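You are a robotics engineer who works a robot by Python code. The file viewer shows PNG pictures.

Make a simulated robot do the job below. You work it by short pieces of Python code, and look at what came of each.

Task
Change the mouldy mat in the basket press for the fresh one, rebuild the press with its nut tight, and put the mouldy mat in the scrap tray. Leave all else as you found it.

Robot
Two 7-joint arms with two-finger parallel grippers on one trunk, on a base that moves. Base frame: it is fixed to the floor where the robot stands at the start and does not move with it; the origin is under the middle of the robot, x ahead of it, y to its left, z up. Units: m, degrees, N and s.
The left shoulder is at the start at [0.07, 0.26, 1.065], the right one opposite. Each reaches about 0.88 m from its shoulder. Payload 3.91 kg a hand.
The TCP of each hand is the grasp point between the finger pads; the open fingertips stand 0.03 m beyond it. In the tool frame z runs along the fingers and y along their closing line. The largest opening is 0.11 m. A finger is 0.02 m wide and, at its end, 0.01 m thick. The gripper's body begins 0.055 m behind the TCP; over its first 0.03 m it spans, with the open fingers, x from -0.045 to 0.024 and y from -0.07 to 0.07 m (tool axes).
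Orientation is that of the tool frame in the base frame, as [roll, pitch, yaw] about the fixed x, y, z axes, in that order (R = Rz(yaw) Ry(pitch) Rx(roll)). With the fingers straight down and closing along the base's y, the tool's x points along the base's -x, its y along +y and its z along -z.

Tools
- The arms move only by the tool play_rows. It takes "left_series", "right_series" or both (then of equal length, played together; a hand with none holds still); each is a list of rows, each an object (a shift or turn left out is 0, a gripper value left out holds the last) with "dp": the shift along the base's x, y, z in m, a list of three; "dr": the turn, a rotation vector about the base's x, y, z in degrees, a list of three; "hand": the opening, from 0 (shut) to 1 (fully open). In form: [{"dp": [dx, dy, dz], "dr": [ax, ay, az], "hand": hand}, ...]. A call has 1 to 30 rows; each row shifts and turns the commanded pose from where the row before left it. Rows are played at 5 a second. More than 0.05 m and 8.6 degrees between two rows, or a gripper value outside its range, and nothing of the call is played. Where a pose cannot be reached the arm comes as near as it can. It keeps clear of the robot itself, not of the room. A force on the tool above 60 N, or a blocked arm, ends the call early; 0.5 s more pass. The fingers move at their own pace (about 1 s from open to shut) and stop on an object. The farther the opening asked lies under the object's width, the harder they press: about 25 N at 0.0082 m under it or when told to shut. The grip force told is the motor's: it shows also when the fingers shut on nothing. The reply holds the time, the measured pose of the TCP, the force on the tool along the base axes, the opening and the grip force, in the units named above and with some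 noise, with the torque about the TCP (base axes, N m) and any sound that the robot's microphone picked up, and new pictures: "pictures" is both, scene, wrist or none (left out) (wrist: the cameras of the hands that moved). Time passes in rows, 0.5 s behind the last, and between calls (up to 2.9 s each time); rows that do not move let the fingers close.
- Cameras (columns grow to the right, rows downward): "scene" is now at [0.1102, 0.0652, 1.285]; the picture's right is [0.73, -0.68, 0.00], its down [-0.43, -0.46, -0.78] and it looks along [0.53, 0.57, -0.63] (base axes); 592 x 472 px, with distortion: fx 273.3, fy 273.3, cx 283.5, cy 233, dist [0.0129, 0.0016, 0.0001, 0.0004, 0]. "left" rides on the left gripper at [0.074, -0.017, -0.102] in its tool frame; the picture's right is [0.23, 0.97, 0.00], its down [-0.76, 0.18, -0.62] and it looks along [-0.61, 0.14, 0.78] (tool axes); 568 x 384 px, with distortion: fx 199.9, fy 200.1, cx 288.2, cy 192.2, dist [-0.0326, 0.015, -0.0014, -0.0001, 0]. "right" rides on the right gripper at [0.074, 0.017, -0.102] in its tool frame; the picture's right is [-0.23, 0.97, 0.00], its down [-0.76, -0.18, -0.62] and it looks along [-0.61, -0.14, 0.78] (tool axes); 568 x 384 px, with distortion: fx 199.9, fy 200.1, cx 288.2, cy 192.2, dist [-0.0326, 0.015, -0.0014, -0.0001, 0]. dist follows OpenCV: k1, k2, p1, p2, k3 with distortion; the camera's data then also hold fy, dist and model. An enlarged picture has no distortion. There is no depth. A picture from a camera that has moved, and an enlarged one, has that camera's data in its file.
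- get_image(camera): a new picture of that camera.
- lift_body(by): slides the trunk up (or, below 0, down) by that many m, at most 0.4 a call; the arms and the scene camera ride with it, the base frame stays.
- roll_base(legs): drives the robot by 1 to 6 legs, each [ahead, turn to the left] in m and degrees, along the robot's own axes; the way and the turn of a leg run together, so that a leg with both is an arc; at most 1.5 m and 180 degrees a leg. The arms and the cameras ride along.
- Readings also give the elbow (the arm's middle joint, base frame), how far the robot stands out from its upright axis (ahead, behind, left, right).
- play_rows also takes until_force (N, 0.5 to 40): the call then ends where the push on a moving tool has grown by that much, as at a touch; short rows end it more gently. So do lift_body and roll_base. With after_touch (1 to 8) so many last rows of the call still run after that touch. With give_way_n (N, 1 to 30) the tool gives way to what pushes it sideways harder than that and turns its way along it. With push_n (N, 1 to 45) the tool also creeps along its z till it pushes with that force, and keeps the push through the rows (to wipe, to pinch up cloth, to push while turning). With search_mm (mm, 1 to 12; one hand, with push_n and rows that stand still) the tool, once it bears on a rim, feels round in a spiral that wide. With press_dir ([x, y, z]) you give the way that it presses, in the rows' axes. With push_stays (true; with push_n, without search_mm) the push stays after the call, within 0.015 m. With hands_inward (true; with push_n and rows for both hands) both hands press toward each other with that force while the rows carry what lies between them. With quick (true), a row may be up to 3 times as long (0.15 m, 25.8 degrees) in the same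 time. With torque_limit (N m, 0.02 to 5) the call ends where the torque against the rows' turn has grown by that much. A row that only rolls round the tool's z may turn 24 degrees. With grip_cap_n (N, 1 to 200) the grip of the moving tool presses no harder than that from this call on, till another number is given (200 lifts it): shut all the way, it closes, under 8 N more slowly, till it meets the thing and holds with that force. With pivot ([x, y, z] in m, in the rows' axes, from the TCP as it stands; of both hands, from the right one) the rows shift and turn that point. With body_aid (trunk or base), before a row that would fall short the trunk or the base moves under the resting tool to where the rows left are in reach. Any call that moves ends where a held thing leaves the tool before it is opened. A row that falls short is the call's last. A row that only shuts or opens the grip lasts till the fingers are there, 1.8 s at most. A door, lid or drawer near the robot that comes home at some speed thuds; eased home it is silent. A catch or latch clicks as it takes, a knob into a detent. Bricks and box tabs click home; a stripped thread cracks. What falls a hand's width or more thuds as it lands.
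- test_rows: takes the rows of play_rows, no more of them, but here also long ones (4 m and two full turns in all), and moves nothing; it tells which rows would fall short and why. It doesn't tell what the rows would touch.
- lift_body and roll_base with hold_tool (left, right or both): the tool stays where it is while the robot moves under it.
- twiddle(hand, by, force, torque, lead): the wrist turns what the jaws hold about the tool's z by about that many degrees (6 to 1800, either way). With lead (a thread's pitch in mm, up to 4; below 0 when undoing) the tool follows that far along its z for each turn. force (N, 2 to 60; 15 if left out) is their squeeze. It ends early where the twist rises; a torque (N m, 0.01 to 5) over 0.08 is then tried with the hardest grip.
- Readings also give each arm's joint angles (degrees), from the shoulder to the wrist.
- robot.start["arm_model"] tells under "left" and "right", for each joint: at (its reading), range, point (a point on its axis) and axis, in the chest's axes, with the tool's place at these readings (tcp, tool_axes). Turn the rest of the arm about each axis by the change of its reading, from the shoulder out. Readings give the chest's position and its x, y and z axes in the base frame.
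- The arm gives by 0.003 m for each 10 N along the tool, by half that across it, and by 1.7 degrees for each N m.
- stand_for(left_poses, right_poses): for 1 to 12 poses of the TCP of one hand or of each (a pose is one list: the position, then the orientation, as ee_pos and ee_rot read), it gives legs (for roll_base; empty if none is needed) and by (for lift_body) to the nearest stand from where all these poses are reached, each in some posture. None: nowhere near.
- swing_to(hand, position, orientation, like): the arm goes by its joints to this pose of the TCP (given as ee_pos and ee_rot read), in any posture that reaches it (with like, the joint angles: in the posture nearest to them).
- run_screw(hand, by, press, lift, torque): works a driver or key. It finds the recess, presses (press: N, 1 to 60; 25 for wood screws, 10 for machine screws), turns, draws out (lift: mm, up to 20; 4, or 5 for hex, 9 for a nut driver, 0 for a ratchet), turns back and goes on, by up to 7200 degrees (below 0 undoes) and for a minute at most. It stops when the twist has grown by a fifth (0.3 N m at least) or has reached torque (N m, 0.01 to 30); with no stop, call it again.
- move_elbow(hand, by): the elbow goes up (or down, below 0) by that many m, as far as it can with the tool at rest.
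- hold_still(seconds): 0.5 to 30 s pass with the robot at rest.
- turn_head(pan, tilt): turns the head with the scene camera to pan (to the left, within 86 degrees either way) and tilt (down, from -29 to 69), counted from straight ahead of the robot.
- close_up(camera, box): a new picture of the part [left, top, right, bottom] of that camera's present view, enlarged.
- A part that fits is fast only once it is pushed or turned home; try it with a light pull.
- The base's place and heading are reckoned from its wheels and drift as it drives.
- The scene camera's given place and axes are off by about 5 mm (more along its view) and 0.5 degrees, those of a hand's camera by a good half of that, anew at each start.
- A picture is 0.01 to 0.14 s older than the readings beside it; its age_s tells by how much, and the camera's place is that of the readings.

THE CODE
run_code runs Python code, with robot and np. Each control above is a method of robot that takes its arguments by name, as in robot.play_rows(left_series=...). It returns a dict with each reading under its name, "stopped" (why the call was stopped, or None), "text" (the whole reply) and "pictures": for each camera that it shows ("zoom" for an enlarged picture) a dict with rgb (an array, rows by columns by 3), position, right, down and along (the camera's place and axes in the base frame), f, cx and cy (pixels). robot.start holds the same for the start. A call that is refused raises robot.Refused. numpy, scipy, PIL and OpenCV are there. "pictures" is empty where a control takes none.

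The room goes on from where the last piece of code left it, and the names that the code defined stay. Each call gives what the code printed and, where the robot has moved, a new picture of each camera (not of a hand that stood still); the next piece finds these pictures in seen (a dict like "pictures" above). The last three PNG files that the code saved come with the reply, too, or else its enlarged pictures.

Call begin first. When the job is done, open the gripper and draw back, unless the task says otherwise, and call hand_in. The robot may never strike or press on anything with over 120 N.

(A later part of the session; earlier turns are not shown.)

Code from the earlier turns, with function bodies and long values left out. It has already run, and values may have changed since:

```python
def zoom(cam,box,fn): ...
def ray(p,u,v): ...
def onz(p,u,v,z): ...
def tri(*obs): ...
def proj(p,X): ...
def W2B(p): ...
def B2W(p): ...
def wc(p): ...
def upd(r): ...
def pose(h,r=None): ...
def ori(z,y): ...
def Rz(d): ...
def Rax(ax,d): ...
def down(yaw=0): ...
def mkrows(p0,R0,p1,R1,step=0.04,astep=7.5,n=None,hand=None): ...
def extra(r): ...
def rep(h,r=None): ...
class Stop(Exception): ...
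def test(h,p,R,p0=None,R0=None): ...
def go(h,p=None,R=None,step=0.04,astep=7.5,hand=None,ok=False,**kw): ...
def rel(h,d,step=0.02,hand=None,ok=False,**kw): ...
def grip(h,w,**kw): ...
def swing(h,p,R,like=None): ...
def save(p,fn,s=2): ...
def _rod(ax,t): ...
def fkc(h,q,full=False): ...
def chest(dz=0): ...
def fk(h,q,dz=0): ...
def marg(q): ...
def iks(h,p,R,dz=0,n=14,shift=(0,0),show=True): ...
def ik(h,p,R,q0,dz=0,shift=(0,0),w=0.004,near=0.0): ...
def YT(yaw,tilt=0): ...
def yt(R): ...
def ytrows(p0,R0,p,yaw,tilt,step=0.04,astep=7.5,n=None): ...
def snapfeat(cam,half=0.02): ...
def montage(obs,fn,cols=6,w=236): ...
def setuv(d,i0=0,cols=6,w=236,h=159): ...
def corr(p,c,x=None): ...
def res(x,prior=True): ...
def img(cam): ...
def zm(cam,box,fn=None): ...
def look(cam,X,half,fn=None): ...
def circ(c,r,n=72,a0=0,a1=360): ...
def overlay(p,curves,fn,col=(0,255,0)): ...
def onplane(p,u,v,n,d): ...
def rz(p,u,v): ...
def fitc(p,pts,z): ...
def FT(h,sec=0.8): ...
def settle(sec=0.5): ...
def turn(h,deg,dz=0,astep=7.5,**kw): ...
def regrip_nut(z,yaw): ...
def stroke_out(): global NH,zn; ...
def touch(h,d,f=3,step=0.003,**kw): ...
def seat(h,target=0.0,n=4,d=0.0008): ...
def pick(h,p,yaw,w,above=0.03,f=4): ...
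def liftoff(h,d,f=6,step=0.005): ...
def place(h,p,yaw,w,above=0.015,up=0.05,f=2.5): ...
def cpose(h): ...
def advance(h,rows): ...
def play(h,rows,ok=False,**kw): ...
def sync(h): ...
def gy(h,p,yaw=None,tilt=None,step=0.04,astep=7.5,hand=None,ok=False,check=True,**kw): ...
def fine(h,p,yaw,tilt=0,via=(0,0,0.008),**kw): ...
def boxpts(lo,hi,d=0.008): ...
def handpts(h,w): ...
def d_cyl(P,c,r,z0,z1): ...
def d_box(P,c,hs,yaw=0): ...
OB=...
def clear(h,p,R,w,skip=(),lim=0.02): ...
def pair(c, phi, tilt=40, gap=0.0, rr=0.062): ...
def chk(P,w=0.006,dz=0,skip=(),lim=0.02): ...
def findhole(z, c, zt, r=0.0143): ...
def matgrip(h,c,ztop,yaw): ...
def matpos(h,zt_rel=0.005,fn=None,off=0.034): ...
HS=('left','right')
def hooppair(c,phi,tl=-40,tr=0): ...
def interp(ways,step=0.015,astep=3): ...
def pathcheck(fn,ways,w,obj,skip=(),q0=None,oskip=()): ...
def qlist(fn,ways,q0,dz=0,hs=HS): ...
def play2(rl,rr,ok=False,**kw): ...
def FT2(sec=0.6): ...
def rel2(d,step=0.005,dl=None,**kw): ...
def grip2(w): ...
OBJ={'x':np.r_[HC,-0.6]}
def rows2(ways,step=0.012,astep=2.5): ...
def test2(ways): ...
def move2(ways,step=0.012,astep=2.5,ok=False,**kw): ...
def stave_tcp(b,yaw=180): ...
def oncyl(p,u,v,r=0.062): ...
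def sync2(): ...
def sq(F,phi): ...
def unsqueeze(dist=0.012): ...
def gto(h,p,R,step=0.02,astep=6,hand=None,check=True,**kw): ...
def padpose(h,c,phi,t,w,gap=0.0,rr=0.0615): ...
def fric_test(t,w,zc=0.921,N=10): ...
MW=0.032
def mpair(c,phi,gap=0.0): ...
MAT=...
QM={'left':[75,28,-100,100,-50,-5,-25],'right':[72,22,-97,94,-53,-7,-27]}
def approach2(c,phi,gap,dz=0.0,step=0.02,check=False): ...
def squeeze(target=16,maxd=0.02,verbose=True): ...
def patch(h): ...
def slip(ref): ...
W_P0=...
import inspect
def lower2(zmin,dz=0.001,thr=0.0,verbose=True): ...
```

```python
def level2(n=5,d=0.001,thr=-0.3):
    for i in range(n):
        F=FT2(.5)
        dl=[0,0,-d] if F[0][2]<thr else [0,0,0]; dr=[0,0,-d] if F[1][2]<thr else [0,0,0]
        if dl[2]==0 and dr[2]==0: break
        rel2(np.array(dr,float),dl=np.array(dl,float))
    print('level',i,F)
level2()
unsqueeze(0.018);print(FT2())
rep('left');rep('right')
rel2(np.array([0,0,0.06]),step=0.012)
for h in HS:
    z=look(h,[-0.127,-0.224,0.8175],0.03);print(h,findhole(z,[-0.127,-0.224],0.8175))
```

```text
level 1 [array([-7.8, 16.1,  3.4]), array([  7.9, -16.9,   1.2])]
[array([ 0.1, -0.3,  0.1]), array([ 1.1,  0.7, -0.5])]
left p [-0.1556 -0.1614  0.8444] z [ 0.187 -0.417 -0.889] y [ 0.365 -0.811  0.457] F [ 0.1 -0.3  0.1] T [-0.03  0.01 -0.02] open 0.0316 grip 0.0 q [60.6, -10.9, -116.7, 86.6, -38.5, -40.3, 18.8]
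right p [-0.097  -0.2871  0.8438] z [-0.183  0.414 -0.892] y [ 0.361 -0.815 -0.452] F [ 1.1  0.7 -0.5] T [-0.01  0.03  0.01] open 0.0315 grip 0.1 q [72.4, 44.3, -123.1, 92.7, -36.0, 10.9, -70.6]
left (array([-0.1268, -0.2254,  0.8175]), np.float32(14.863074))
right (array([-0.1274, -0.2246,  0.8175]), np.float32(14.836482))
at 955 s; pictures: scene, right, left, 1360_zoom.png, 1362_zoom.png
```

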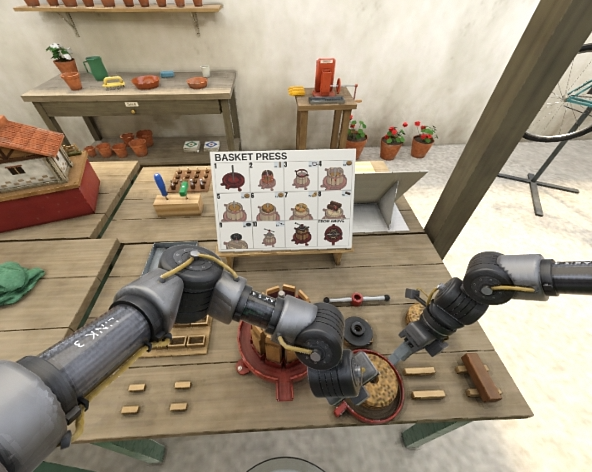

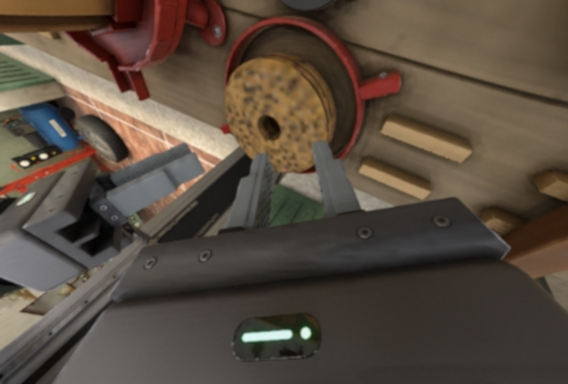

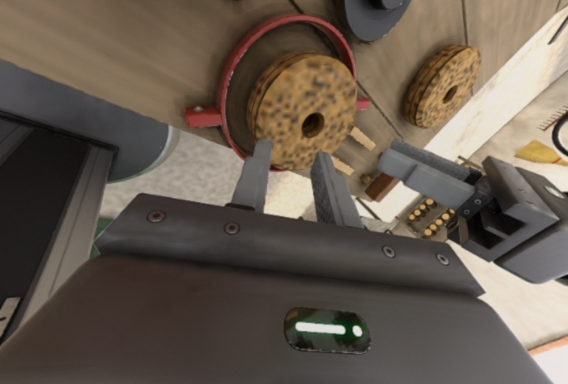

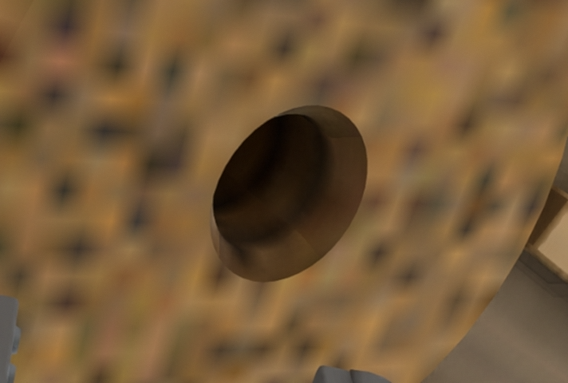

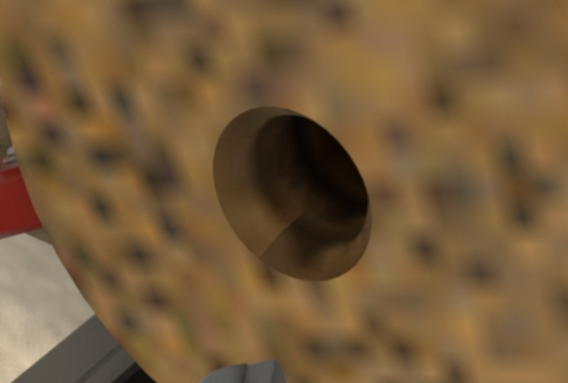

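```python
MATPOS={'top':(np.array([-0.1271,-0.225,0.8175]),24)}
for zc in (0.879,0.884):
  for gap in (0.025,0.012,0.0):
    P=mpair([0,0,zc],0,gap)
    print(zc,gap,[(h,clear(h,*P[h],MW,lim=0.012)) for h in HS])
pathcheck(lambda c,phi:mpair(c,phi,0.012),[[0,0,1.068,0],[0,0,0.879,0]],MW,np.array([[0,0,0.5]]),q0=QM if 'QM' in globals() else None)
print(QM)
```

```text
0.879 0.025 [('left', []), ('right', [])]
0.879 0.012 [('left', []), ('right', [])]
0.879 0.0 [('left', [(0.011, 'body', 'spindle')]), ('right', [(0.011, 'body', 'spindle')])]
0.884 0.025 [('left', []), ('right', [])]
0.884 0.012 [('left', []), ('right', [])]
0.884 0.0 [('left', [(0.011, 'body', 'spindle')]), ('right', [(0.011, 'body', 'spindle')])]
joint margins {'left': 29.66726267207943, 'right': 29.84470513821111}
   ('left', 'fing', 'st1') (0.014, [0.0, 0.0, 0.9, 0.0])
   ('left', 'fing', 'st9') (0.014, [0.0, 0.0, 0.9, 0.0])
   ('right', 'fing', 'st4') (0.014, [0.0, 0.0, 0.9, 0.0])
   ('right', 'fing', 'st6') (0.014, [0.0, 0.0, 0.9, 0.0])
   ('left', 'body', 'st1') (0.019, [0.0, 0.0, 0.88, 0.0])
   ('left', 'body', 'st9') (0.019, [0.0, 0.0, 0.88, 0.0])
   ('right', 'body', 'st4') (0.019, [0.0, 0.0, 0.88, 0.0])
   ('right', 'body', 'st6') (0.019, [0.0, 0.0, 0.88, 0.0])
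   ('left', 'body', 'spindle') (0.023, [0.0, 0.0, 0.9, 0.0])
   ('right', 'body', 'spindle') (0.023, [0.0, 0.0, 0.9, 0.0])
{'left': [75, 28, -100, 100, -50, -5, -25], 'right': [72, 22, -97, 94, -53, -7, -27]}
at 955 s; pictures: none, as the robot has not moved
```

```python
def travel2(ways,gap,step=0.025):
    for w in ways: approach2(w[:3],w[3],gap,step=step,check=True)
travel2([[-0.125,-0.226,0.96,18],[-0.10,-0.21,1.03,8],[-0.04,-0.13,1.068,0],[0,0,1.06,0]],0.012)
sync2()
approach2([0,0,0.96],0,0.014);sync2()
approach2([0,0,0.92],0,0.014,step=0.01);sync2();print(FT2())
for h in HS:
    z=look(h,[0,0,0.89],0.06,h+'.png');print(h,findhole(z,[0,0],0.89))
```

```text
[array([ 0.1, -0.7, -0.6]), array([ 1.2, -0.6,  0.2])]
left (array([0.0022, 0.001 , 0.89  ]), np.float32(7.807172))
right (array([ 0.0008, -0.0006,  0.89  ]), np.float32(12.378056))
at 967 s; pictures: scene, right, left, left.png, right.png
```

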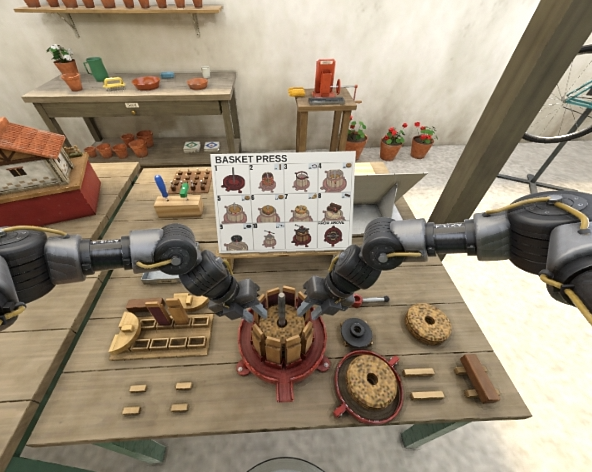

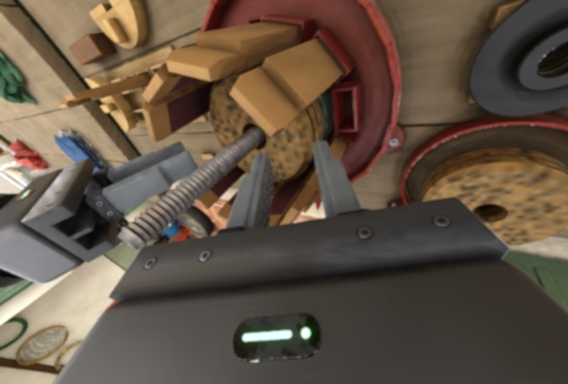

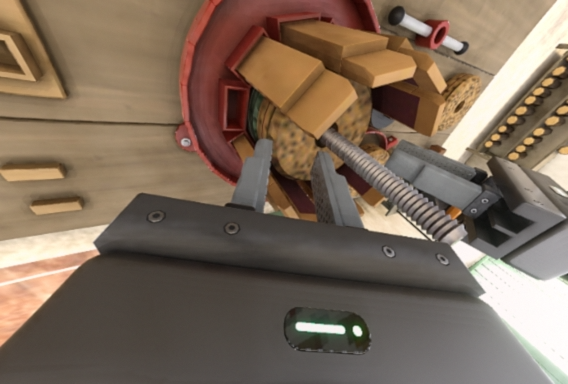

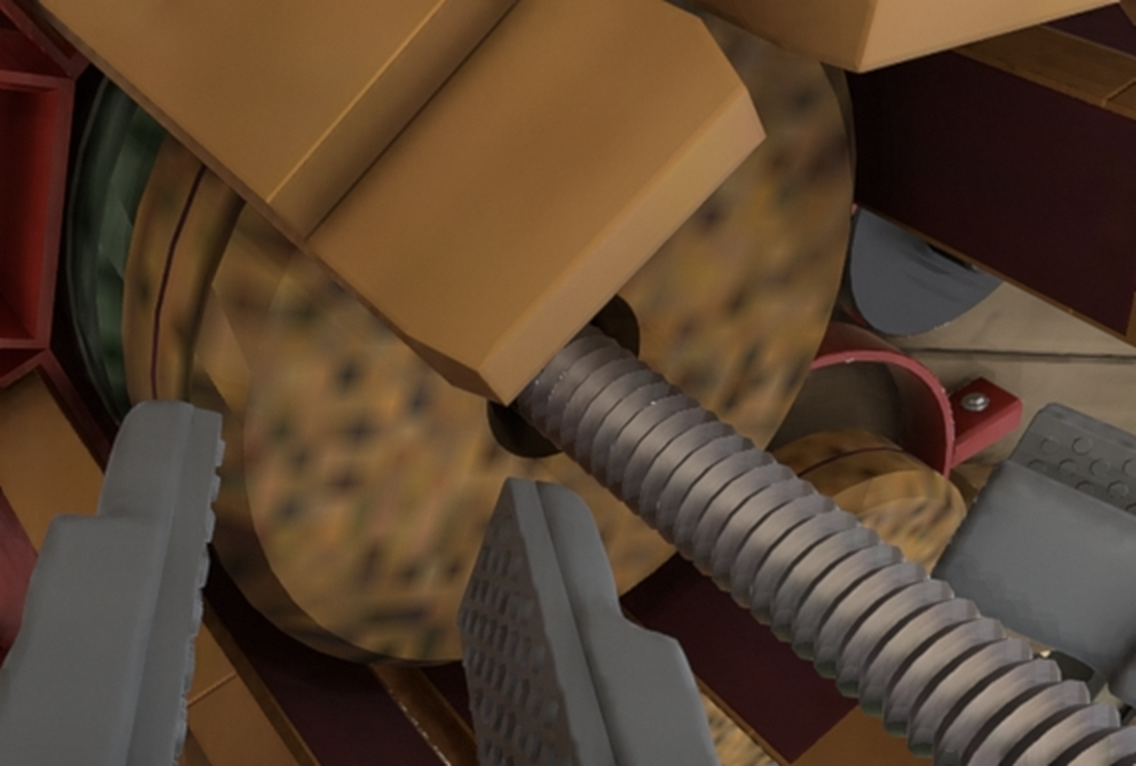

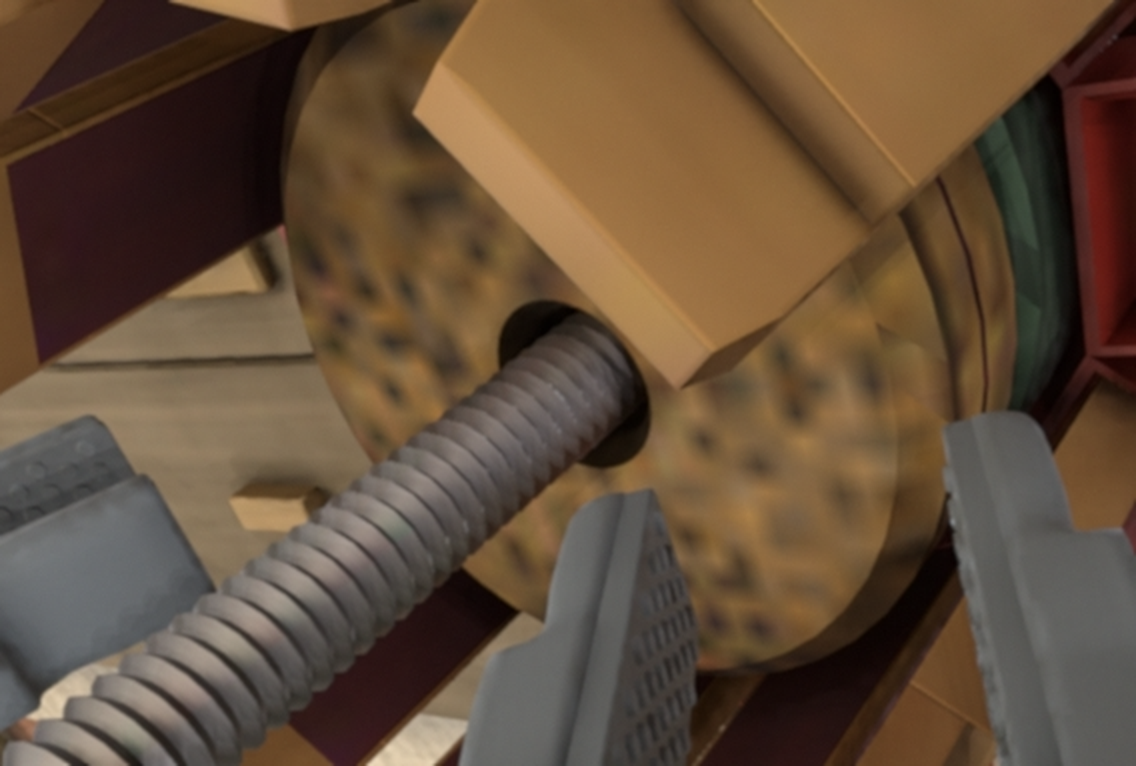

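```python
def take2(C,phi,g0=0.012):
    approach2(C,phi,g0,dz=0.012,step=0.008);sync2()
    approach2(C,phi,g0,step=0.005);sync2();print(FT2())
    approach2(C,phi,0.005,step=0.003);sync2()
    approach2(C,phi,0.004,step=0.003);sync2();print(FT2())
    OBJ['x']=np.array([*C,phi],float)
    squeeze(16)
take2([0.0005,0,0.879],0)
rep('left');rep('right')
x=OBJ['x'].copy();x[2]+=0.006;move2([x],step=0.002);print(FT2())
x[2]+=0.012;move2([x],step=0.004);print(FT2())
```

```text
[array([ 0.5,  0.5, -0.3]), array([ 0.7,  0.5, -0.5])]
[array([-0.3, -0.1, -0.1]), array([0.2, 0.2, 0.8])]
squeezed 12.6 mm [array([ 0.6, 16.7,  4.5]), array([ -0.7, -15.9,   3. ])]
left p [0.0003 0.0596 0.9132] z [ 0.001 -0.429 -0.903] y [ 0.003 -0.903  0.429] F [ 0.6 16.7  4.5] T [ 0.6  -0.    0.01] open 0.0341 grip 6.8 q [67.7, 24.6, -98.8, 92.5, -48.5, -10.2, -27.5]
right p [ 0.0015 -0.059   0.9127] z [ 0.002  0.429 -0.903] y [-0.001 -0.903 -0.429] F [ -0.7 -15.9   3. ] T [-0.61  0.04 -0.01] open 0.0342 grip 6.4 q [75.8, 19.2, -112.8, 89.6, -38.9, -2.7, -25.9]
[array([ 0.2, 14.2, -2.4]), array([  1.2, -14.5,  -2.3])]
[array([-0.7, 15. , -2.1]), array([ -0.4, -16.4,  -0.5])]
at 985 s; pictures: scene, right, left
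```

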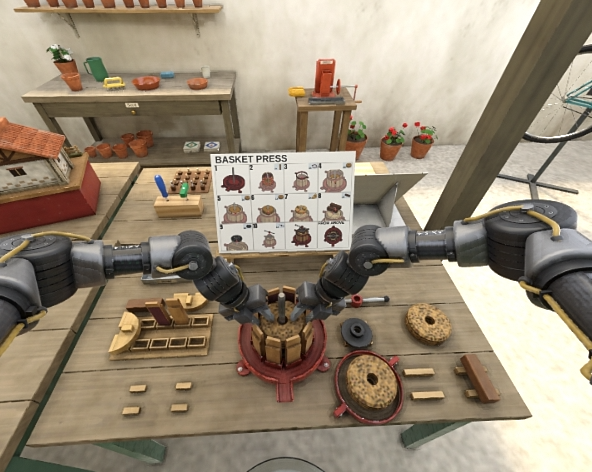

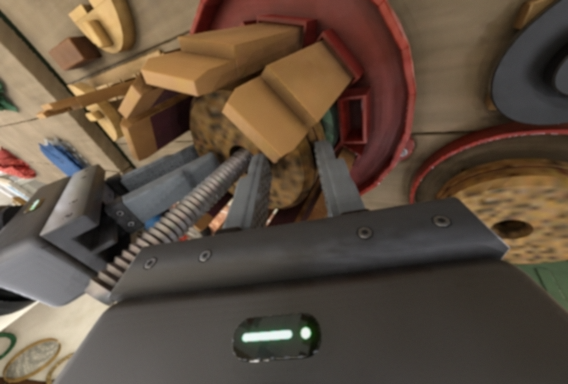

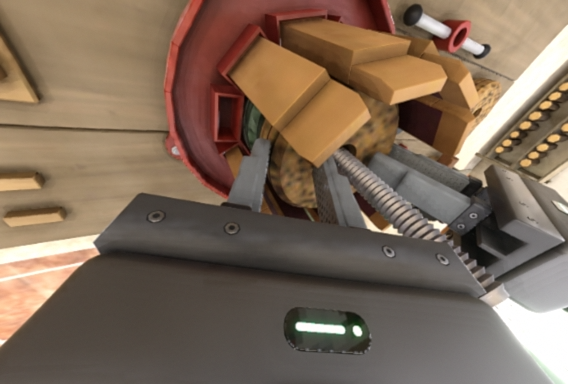

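```python
def rise2(z1,dz=0.025,lim=9):
    while abs(OBJ['x'][2]-z1)>1e-4:
        x=OBJ['x'].copy();x[2]+=np.clip(z1-x[2],-dz,dz);move2([x],step=0.006)
        F=FT2(.5);S=F[0]+F[1];print(round(float(x[2]),4),F,S.round(1))
        if abs(S[2]+3.8)>lim*0.5 or sum(sq(F,x[3]))/2<10: raise Stop('force')
rise2(1.0)
```

```text
0.922 [array([-0.5, 16.2, -1.1]), array([  0.3, -16.5,  -1.4])] [-0.2 -0.3 -2.5]
0.947 [array([-0.3, 15.8, -2.6]), array([ -0.2, -15.7,  -2.5])] [-0.5  0.1 -5.1]
0.972 [array([-0.3, 16.4, -1.1]), array([  0. , -17.3,  -1.6])] [-0.3 -0.9 -2.7]
0.997 [array([-0.4, 17.7, -2.1]), array([  1.3, -19. ,  -2.8])] [ 0.9 -1.3 -4.9]
1.0 [array([-0.6, 18.1, -2.1]), array([  0.1, -18.3,  -2.3])] [-0.5 -0.2 -4.4]
at 993 s; pictures: scene, right, left
```

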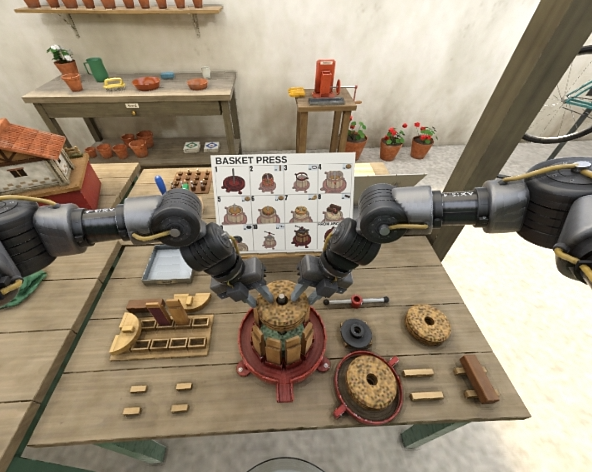

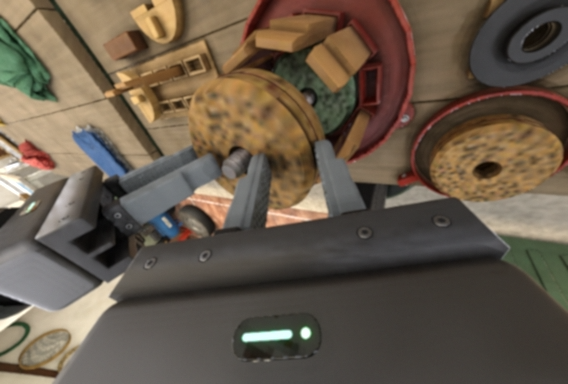

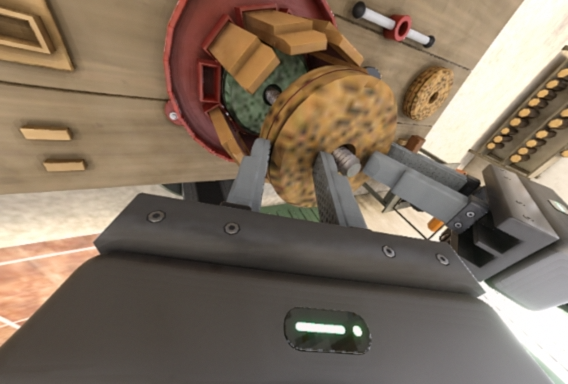

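```python
move2([[0.0005,0,1.068,0]],step=0.008);print(FT2())
move2(W_P0[1:3]);print(FT2())
move2([[-0.125,-0.226,0.96,18],[-0.127,-0.2245,0.90,24],[-0.127,-0.2245,0.87,24]]);print(FT2())
move2([[-0.127,-0.2245,0.854,24]],step=0.004)
lower2(0.840)
level2()
```

```text
[array([-1.1, 17.5, -2.1]), array([  0.5, -18.2,  -1.6])]
[array([-3. , 18. , -1.5]), array([  3.6, -19. ,  -1.9])]
[array([-7.6, 16.7, -2.4]), array([  7.3, -17.4,  -1.8])]
[(0.854, -3.2), (0.853, -2.2), (0.852, -3.6), (0.851, -4.0), (0.85, 0.8)] [array([-7.7, 16.4,  1.3]), array([  7.5, -16.6,  -0.5])]
level 3 [array([-7.4, 15.8,  0.6]), array([  6.6, -17.1,   3.7])]
at 1015 s; pictures: scene, right, left
```

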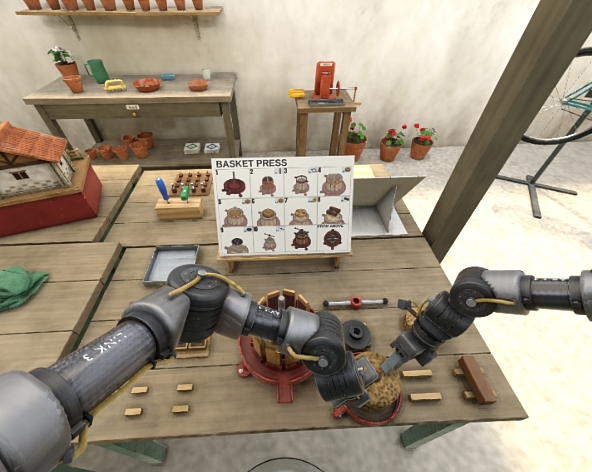

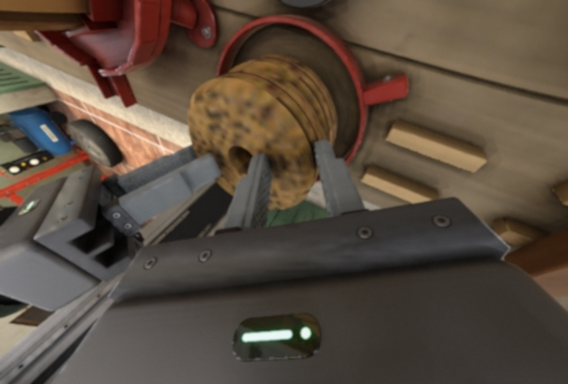

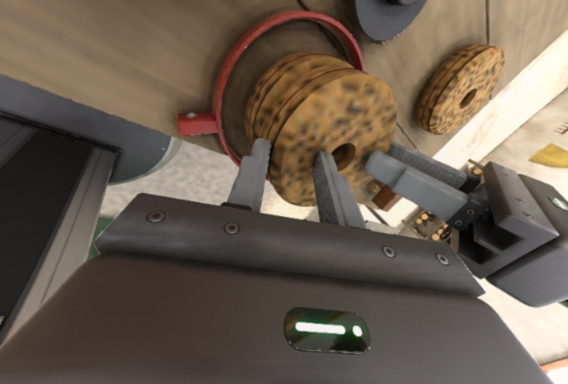

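```python
unsqueeze(0.018);print(FT2())
rel2(np.array([0,0,0.06]),step=0.012)
for h in HS:
    z=look(h,[-0.127,-0.224,0.8575],0.03);print(h,findhole(z,[-0.127,-0.224],0.8575))
print(chest(0)[0])
travel2([[-0.125,-0.226,0.96,18],[-0.10,-0.21,1.03,8],[-0.04,-0.13,1.068,0],[0,0,1.06,0]],0.012)
sync2()
print(chest(0)[0])
z=look('scene',[0,0,0.88],0.12,'a.png')
```

```text
[array([0. , 0.6, 0.2]), array([-0.5,  1. , -0.2])]
left (array([-0.128 , -0.2276,  0.8575]), np.float32(14.80286))
right (array([-0.1292, -0.2252,  0.8575]), np.float32(14.814646))
[-0.4858  0.0128  1.3715]
[-0.4857  0.013   1.3601]
at 1027 s; pictures: scene, right, left, a.png
```

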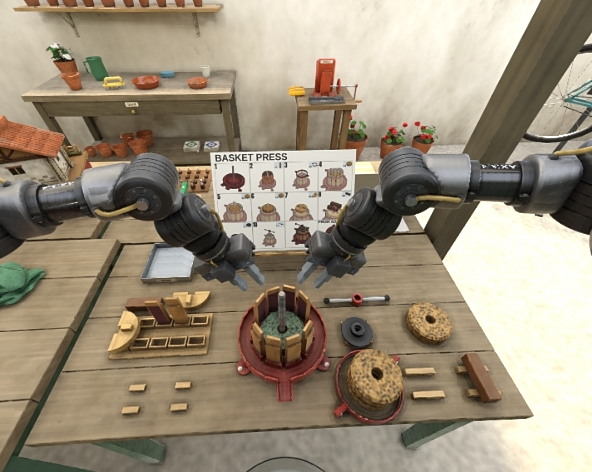

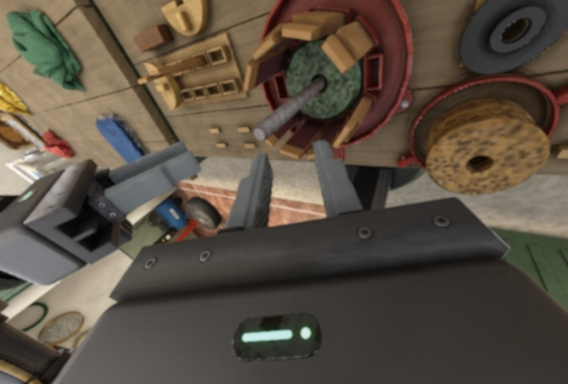

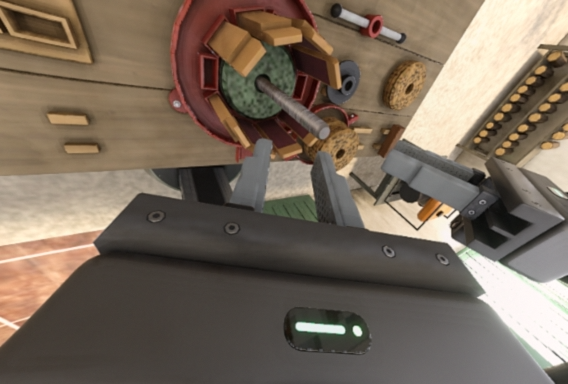

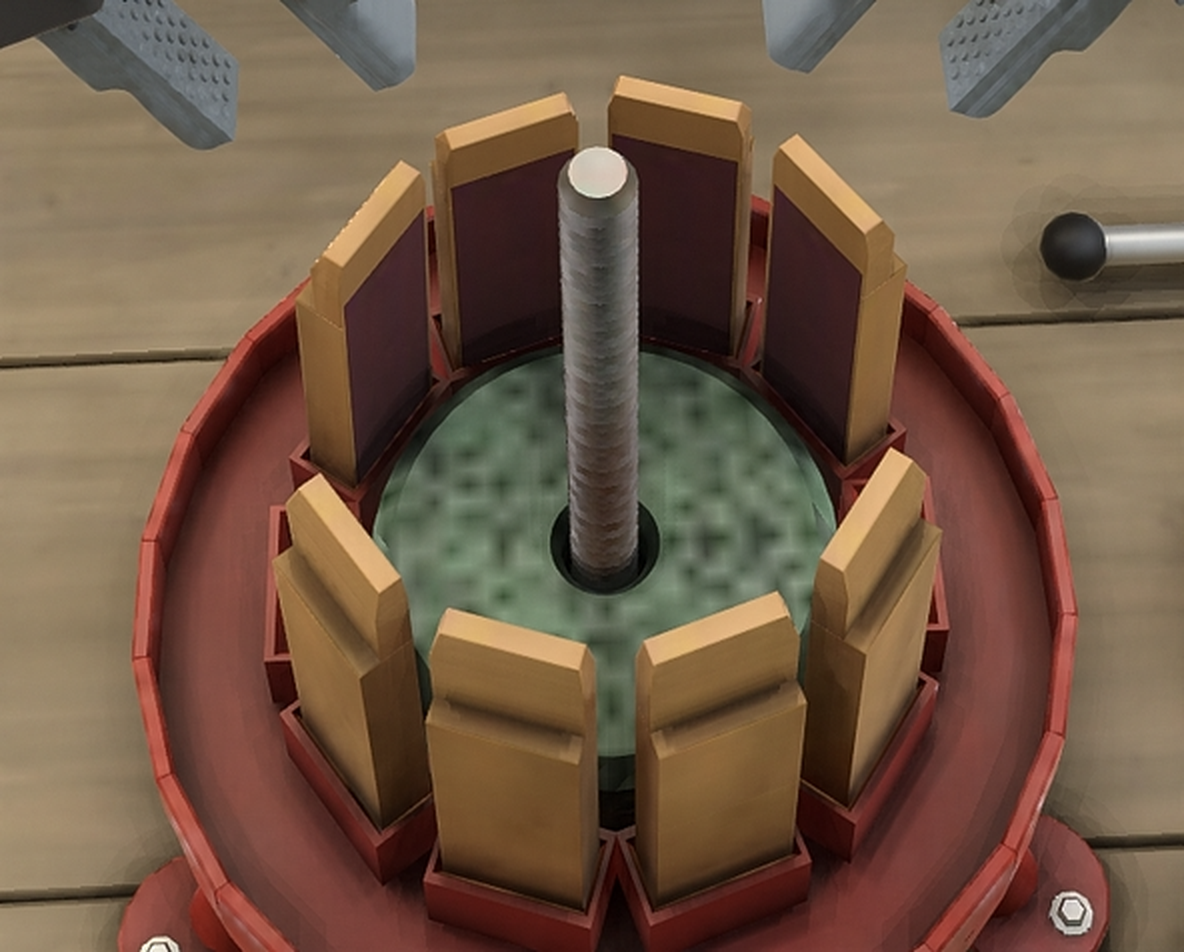

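```python
MATPOS['mid']=(np.array([-0.1286,-0.2264,0.8575]),24)
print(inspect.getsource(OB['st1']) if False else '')
for t in (27,32,36,40,45):
    for da in (0,):
        for gap in (0.004,-0.002):
            p,R=padpose('left',[da,0,0.841],0,t,MW,gap)
            print(t,da,gap,clear('left',p,R,MW,skip=('pan',),lim=0.008))
```

```text
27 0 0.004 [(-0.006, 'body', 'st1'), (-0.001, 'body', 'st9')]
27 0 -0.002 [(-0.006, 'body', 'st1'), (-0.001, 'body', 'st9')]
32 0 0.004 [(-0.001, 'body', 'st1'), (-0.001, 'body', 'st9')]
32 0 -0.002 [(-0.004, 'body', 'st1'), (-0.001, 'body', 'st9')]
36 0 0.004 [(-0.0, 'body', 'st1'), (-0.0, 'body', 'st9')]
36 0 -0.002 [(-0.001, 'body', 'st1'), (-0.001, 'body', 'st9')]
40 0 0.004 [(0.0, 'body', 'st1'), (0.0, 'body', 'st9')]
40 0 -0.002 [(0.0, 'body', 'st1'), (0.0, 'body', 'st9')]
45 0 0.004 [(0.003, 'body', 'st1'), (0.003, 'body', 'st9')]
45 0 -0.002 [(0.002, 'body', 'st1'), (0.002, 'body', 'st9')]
at 1027 s; pictures: none, as the robot has not moved
```

```python
print(MAT.min(0),MAT.max(0))
W_Q=[[0,0,1.07,0],[-0.04,0.13,1.07,0],[-0.10,0.24,1.04,-6],[-0.13,0.269,0.96,-14],[-0.13,0.269,0.90,-20],[-0.13,0.269,0.802,-20]]
for t in (45,):
    fn=lambda c,phi:{h:padpose(h,c,phi,t,MW,0.0) for h in HS}
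    print('Q');pathcheck(fn,[[0,0,0.8425,0]]+W_Q,MW,MAT,q0=QM,skip=('hoop',),oskip=('spindle','pan','Qb','table'))
    print('P0');pathcheck(fn,[[0,0,0.8425,0]]+W_P0[:5]+[[-0.127,-0.224,0.89,24]],MW,MAT,q0=QM,skip=('hoop',),oskip=('spindle','pan','Qb','table'))
```

```text
[-0.0619 -0.062  -0.029 ] [0.062 0.062 0.011]
Q
joint margins {'left': 22.28104905396343, 'right': 21.033458970664622}
   ('left', 'body', 'st1') (0.003, [0.0, 0.0, 0.84, 0.0])
   ('left', 'body', 'st9') (0.003, [0.0, 0.0, 0.84, 0.0])
   ('right', 'body', 'st4') (0.003, [0.0, 0.0, 0.84, 0.0])
   ('right', 'body', 'st6') (0.003, [0.0, 0.0, 0.84, 0.0])
   ('obj', 'st1') (0.006, [0.0, 0.0, 0.84, 0.0])
   ('obj', 'st2') (0.006, [0.0, 0.0, 0.84, 0.0])
   ('obj', 'st3') (0.006, [0.0, 0.0, 0.84, 0.0])
   ('obj', 'st4') (0.006, [0.0, 0.0, 0.84, 0.0])
   ('obj', 'st6') (0.006, [0.0, 0.0, 0.84, 0.0])
   ('obj', 'st7') (0.006, [0.0, 0.0, 0.84, 0.0])
   ('obj', 'st8') (0.006, [0.0, 0.0, 0.84, 0.0])
   ('obj', 'st9') (0.006, [0.0, 0.0, 0.84, 0.0])
   ('left', 'fing', 'st1') (0.014, [0.0, 0.0, 0.84, 0.0])
   ('left', 'fing', 'st9') (0.014, [0.0, 0.0, 0.84, 0.0])
   ('right', 'fing', 'st4') (0.014, [0.0, 0.0, 0.84, 0.0])
   ('right', 'fing', 'st6') (0.014, [0.0, 0.0, 0.84, 0.0])
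   ('left', 'fing', 'pan') (0.023, [0.0, 0.0, 0.84, 0.0])
   ('left', 'fing', 'spindle') (0.023, [0.0, 0.0, 0.84, 0.0])
   ('right', 'fing', 'pan') (0.023, [0.0, 0.0, 0.84, 0.0])
   ('right', 'fing', 'spindle') (0.023, [0.0, 0.0, 0.84, 0.0])
P0
joint margins {'left': 26.932655269599167, 'right': 28.182472035968843}
   ('left', 'body', 'st1') (0.003, [0.0, 0.0, 0.84, 0.0])
   ('left', 'body', 'st9') (0.003, [0.0, 0.0, 0.84, 0.0])
   ('right', 'body', 'st4') (0.003, [0.0, 0.0, 0.84, 0.0])
   ('right', 'body', 'st6') (0.003, [0.0, 0.0, 0.84, 0.0])
   ('obj', 'st1') (0.006, [0.0, 0.0, 0.84, 0.0])
   ('obj', 'st2') (0.006, [0.0, 0.0, 0.84, 0.0])
   ('obj', 'st3') (0.006, [0.0, 0.0, 0.84, 0.0])
   ('obj', 'st4') (0.006, [0.0, 0.0, 0.84, 0.0])
   ('obj', 'st6') (0.006, [0.0, 0.0, 0.84, 0.0])
   ('obj', 'st7') (0.006, [0.0, 0.0, 0.84, 0.0])
   ('obj', 'st8') (0.006, [0.0, 0.0, 0.84, 0.0])
   ('obj', 'st9') (0.006, [0.0, 0.0, 0.84, 0.0])
   ('left', 'fing', 'st1') (0.014, [0.0, 0.0, 0.84, 0.0])
   ('left', 'fing', 'st9') (0.014, [0.0, 0.0, 0.84, 0.0])
   ('right', 'fing', 'st4') (0.014, [0.0, 0.0, 0.84, 0.0])
   ('right', 'fing', 'st6') (0.014, [0.0, 0.0, 0.84, 0.0])
   ('left', 'cam', 'st3') (0.021, [-0.13, -0.22, 0.89, 24.0])
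   ('left', 'fing', 'pan') (0.023, [0.0, 0.0, 0.84, 0.0])
   ('left', 'fing', 'spindle') (0.023, [0.0, 0.0, 0.84, 0.0])
   ('right', 'fing', 'pan') (0.023, [0.0, 0.0, 0.84, 0.0])
   ('right', 'fing', 'spindle') (0.023, [0.0, 0.0, 0.84, 0.0])
at 1027 s; pictures: none, as the robot has not moved
```

```python
MT=45
def approachF(c,phi,gap,dz=0.0,step=0.004,f=3):
    P=mpair(np.array(c,float)+[0,0,dz],phi,gap)
    n=max(len(mkrows(*cpose(h),*P[h],step,5)) for h in HS)
    rows={h:mkrows(*cpose(h),*P[h],n=n) for h in HS}
    return play2(rows['left'],rows['right'],until_force=f)
approach2([0,0,1.04],0,0.014,check=True);sync2()
approach2([0,0,0.93],0,0.012,check=True);sync2()
approach2([0,0,0.88],0,0.012,step=0.01);sync2()
approachF([0,0,0.855],0,0.010);sync2()
approachF([0,0,0.8425],0,0.008,step=0.003);sync2()
approachF([0,0,0.8425],0,0.005,step=0.002);sync2()
print(FT2());rep('left');rep('right')
for h,s in(('left',1),('right',-1)):
    z=look(h,[0,s*0.064,0.842],0.025)
    overlay(z,[circ([0,0,0.844],0.062),circ([0,0,0.85],0.056)],h+'.png')
z=look('scene',[0,0,0.92],0.12,'a.png')
```

```text
[array([ 0.2, -1.2,  0.7]), array([-0.2, -0.2, -0.4])]
left p [-0.0004  0.0772  0.8758] z [ 0.    -0.706 -0.708] y [ 0.    -0.708  0.706] F [ 0.2 -1.2  0.7] T [-0.05 -0.02  0.01] open 0.0322 grip 0.1 q [53.0, 32.6, -89.2, 85.8, -34.1, 3.4, -48.3]
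right p [-0.001  -0.0768  0.875 ] z [-0.004  0.71  -0.705] y [ 0.004 -0.705 -0.71 ] F [-0.2 -0.2 -0.4] T [-0.01 -0.02 -0.01] open 0.0324 grip 0.1 q [61.3, 28.2, -103.2, 81.8, -26.8, 10.9, -45.0]
at 1040 s; pictures: scene, right, left, left.png, right.png, a.png
```

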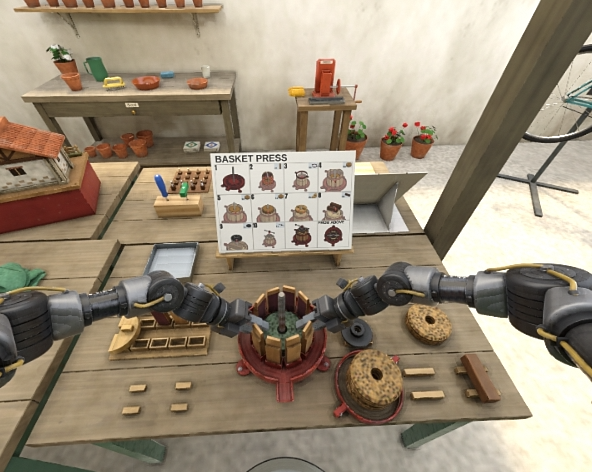

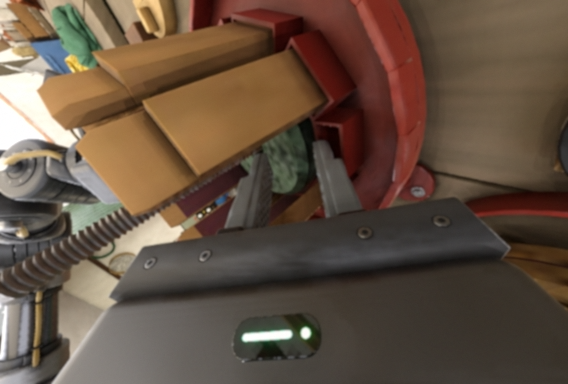

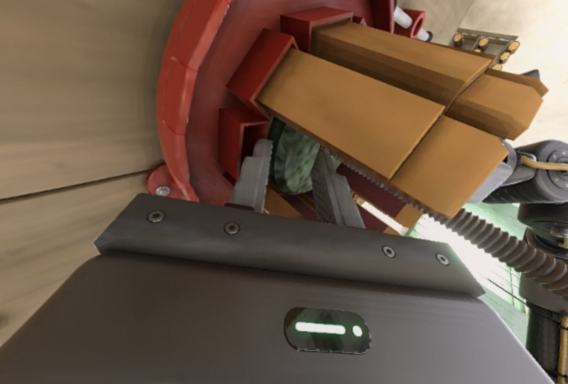

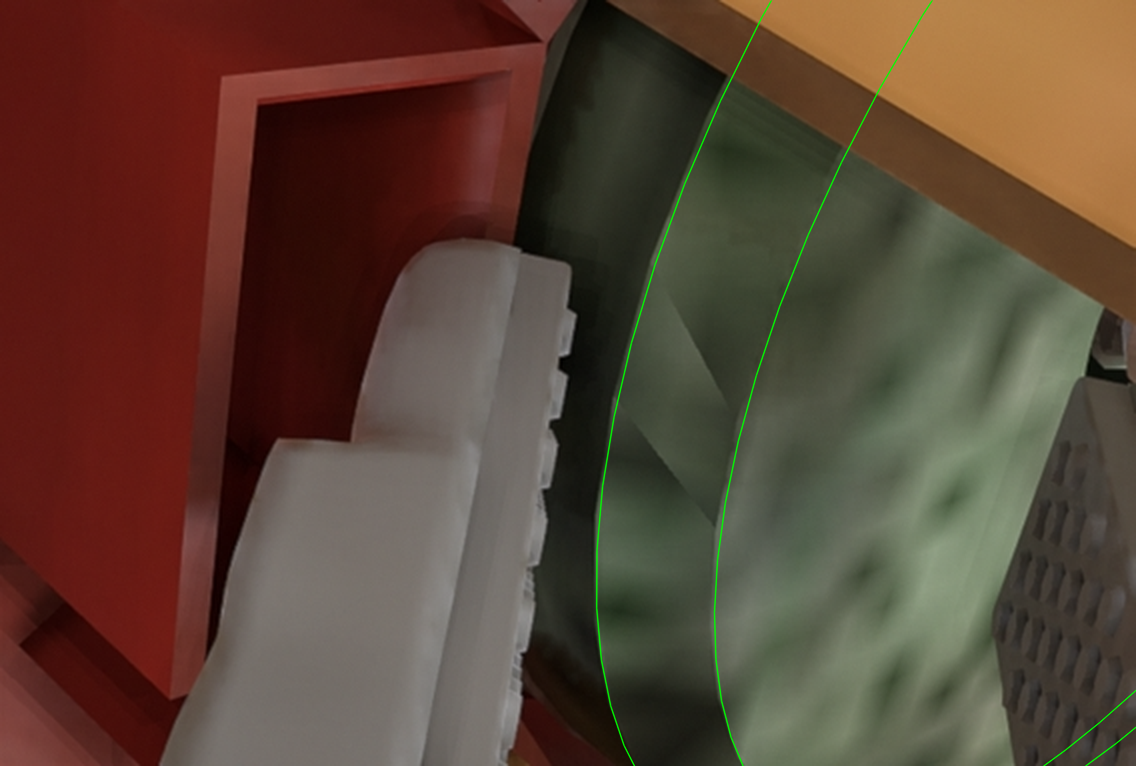

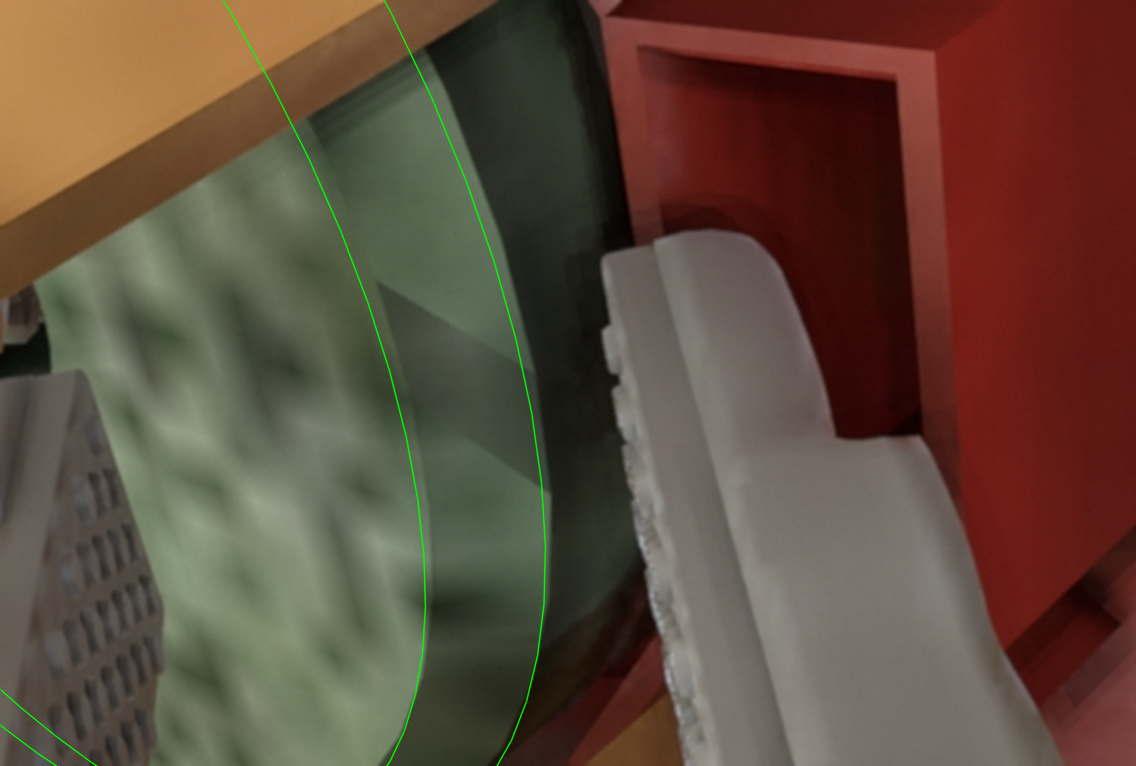

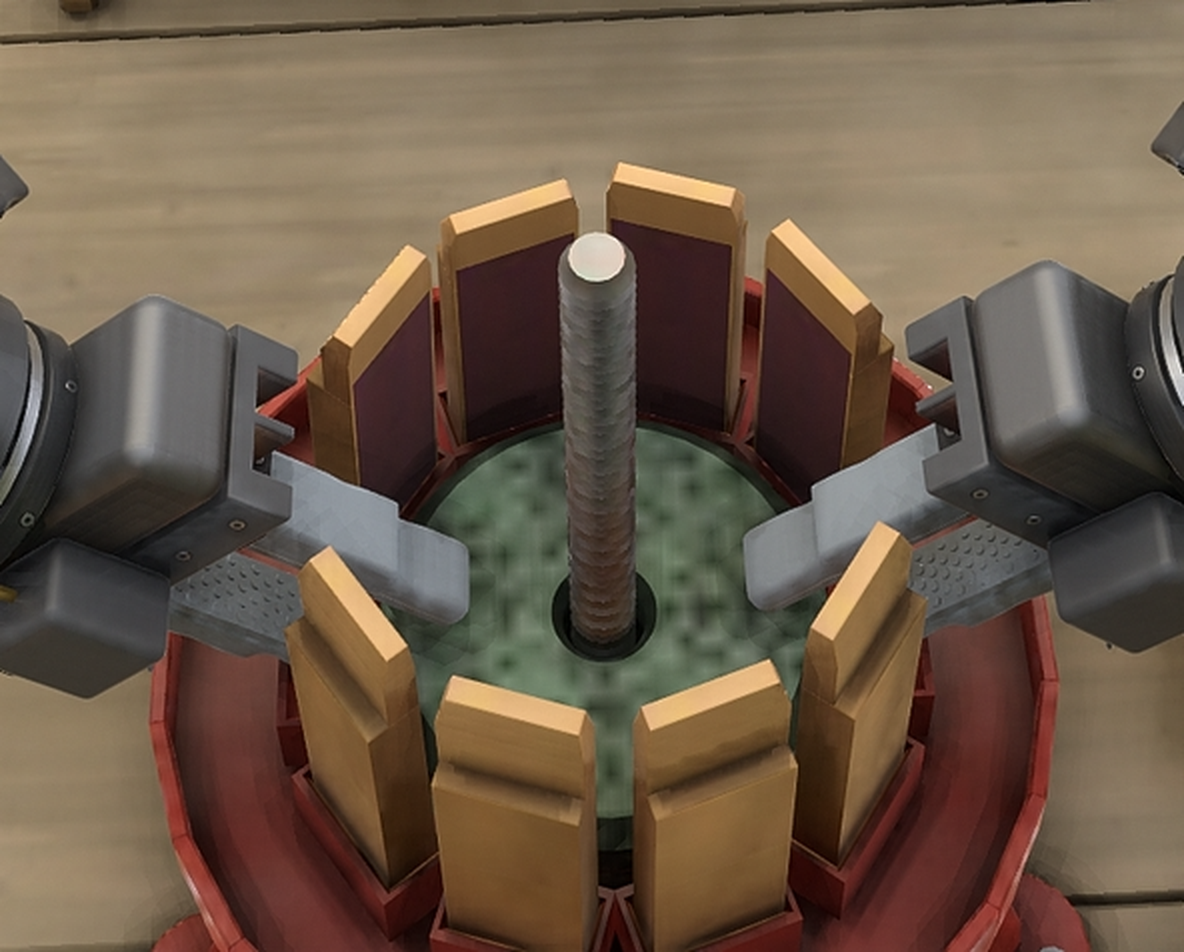

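```python
approachF([0,0,0.8415],0,0.004,step=0.002);sync2();print(FT2())
OBJ['x']=np.array([0,0,0.8415,0.])
squeeze(16)
rep('left');rep('right')
x=OBJ['x'].copy();x[2]+=0.006;move2([x],step=0.002);print(FT2())
x[2]+=0.012;move2([x],step=0.004);print(FT2())
for k in range(2):
  for h,s in(('left',1),('right',-1)):
    z=look(h,[0,s*0.064,x[2]],0.025)
    overlay(z,[circ([0,0,x[2]+0.0025],0.062),circ([0,0,x[2]+0.0085],0.056)],h+'.png')
  if k==0: print(FT2(6))
```

```text
[array([-0.4,  0.7,  0.2]), array([-0. , -0.1, -0.1])]
squeezed 12.5 mm [array([-1.6, 16.8,  5.5]), array([  0.3, -13.3,   1.3])]
left p [-0.0007  0.0709  0.8745] z [ 0.002 -0.685 -0.729] y [ 0.003 -0.729  0.685] F [-1.6 16.8  5.5] T [ 0.66 -0.04  0.14] open 0.0342 grip 4.2 q [53.5, 31.6, -89.4, 85.9, -35.2, 1.4, -47.1]
right p [ 0.0001 -0.0704  0.8742] z [-0.     0.691 -0.723] y [-0.    -0.723 -0.691] F [  0.3 -13.3   1.3] T [-0.52 -0.02  0.09] open 0.0343 grip 4.4 q [61.7, 27.0, -103.2, 81.7, -27.8, 9.3, -44.2]
[array([-0.7,  8.3,  5.4]), array([ -0.4, -10.1,   6.2])]
[array([0.6, 0.2, 0.1]), array([-0.2,  1. ,  0.5])]
[array([ 0.7, -0.3,  0.2]), array([ 0.4,  0.3, -0.2])]
at 1058 s; pictures: scene, right, left, left.png, right.png
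```

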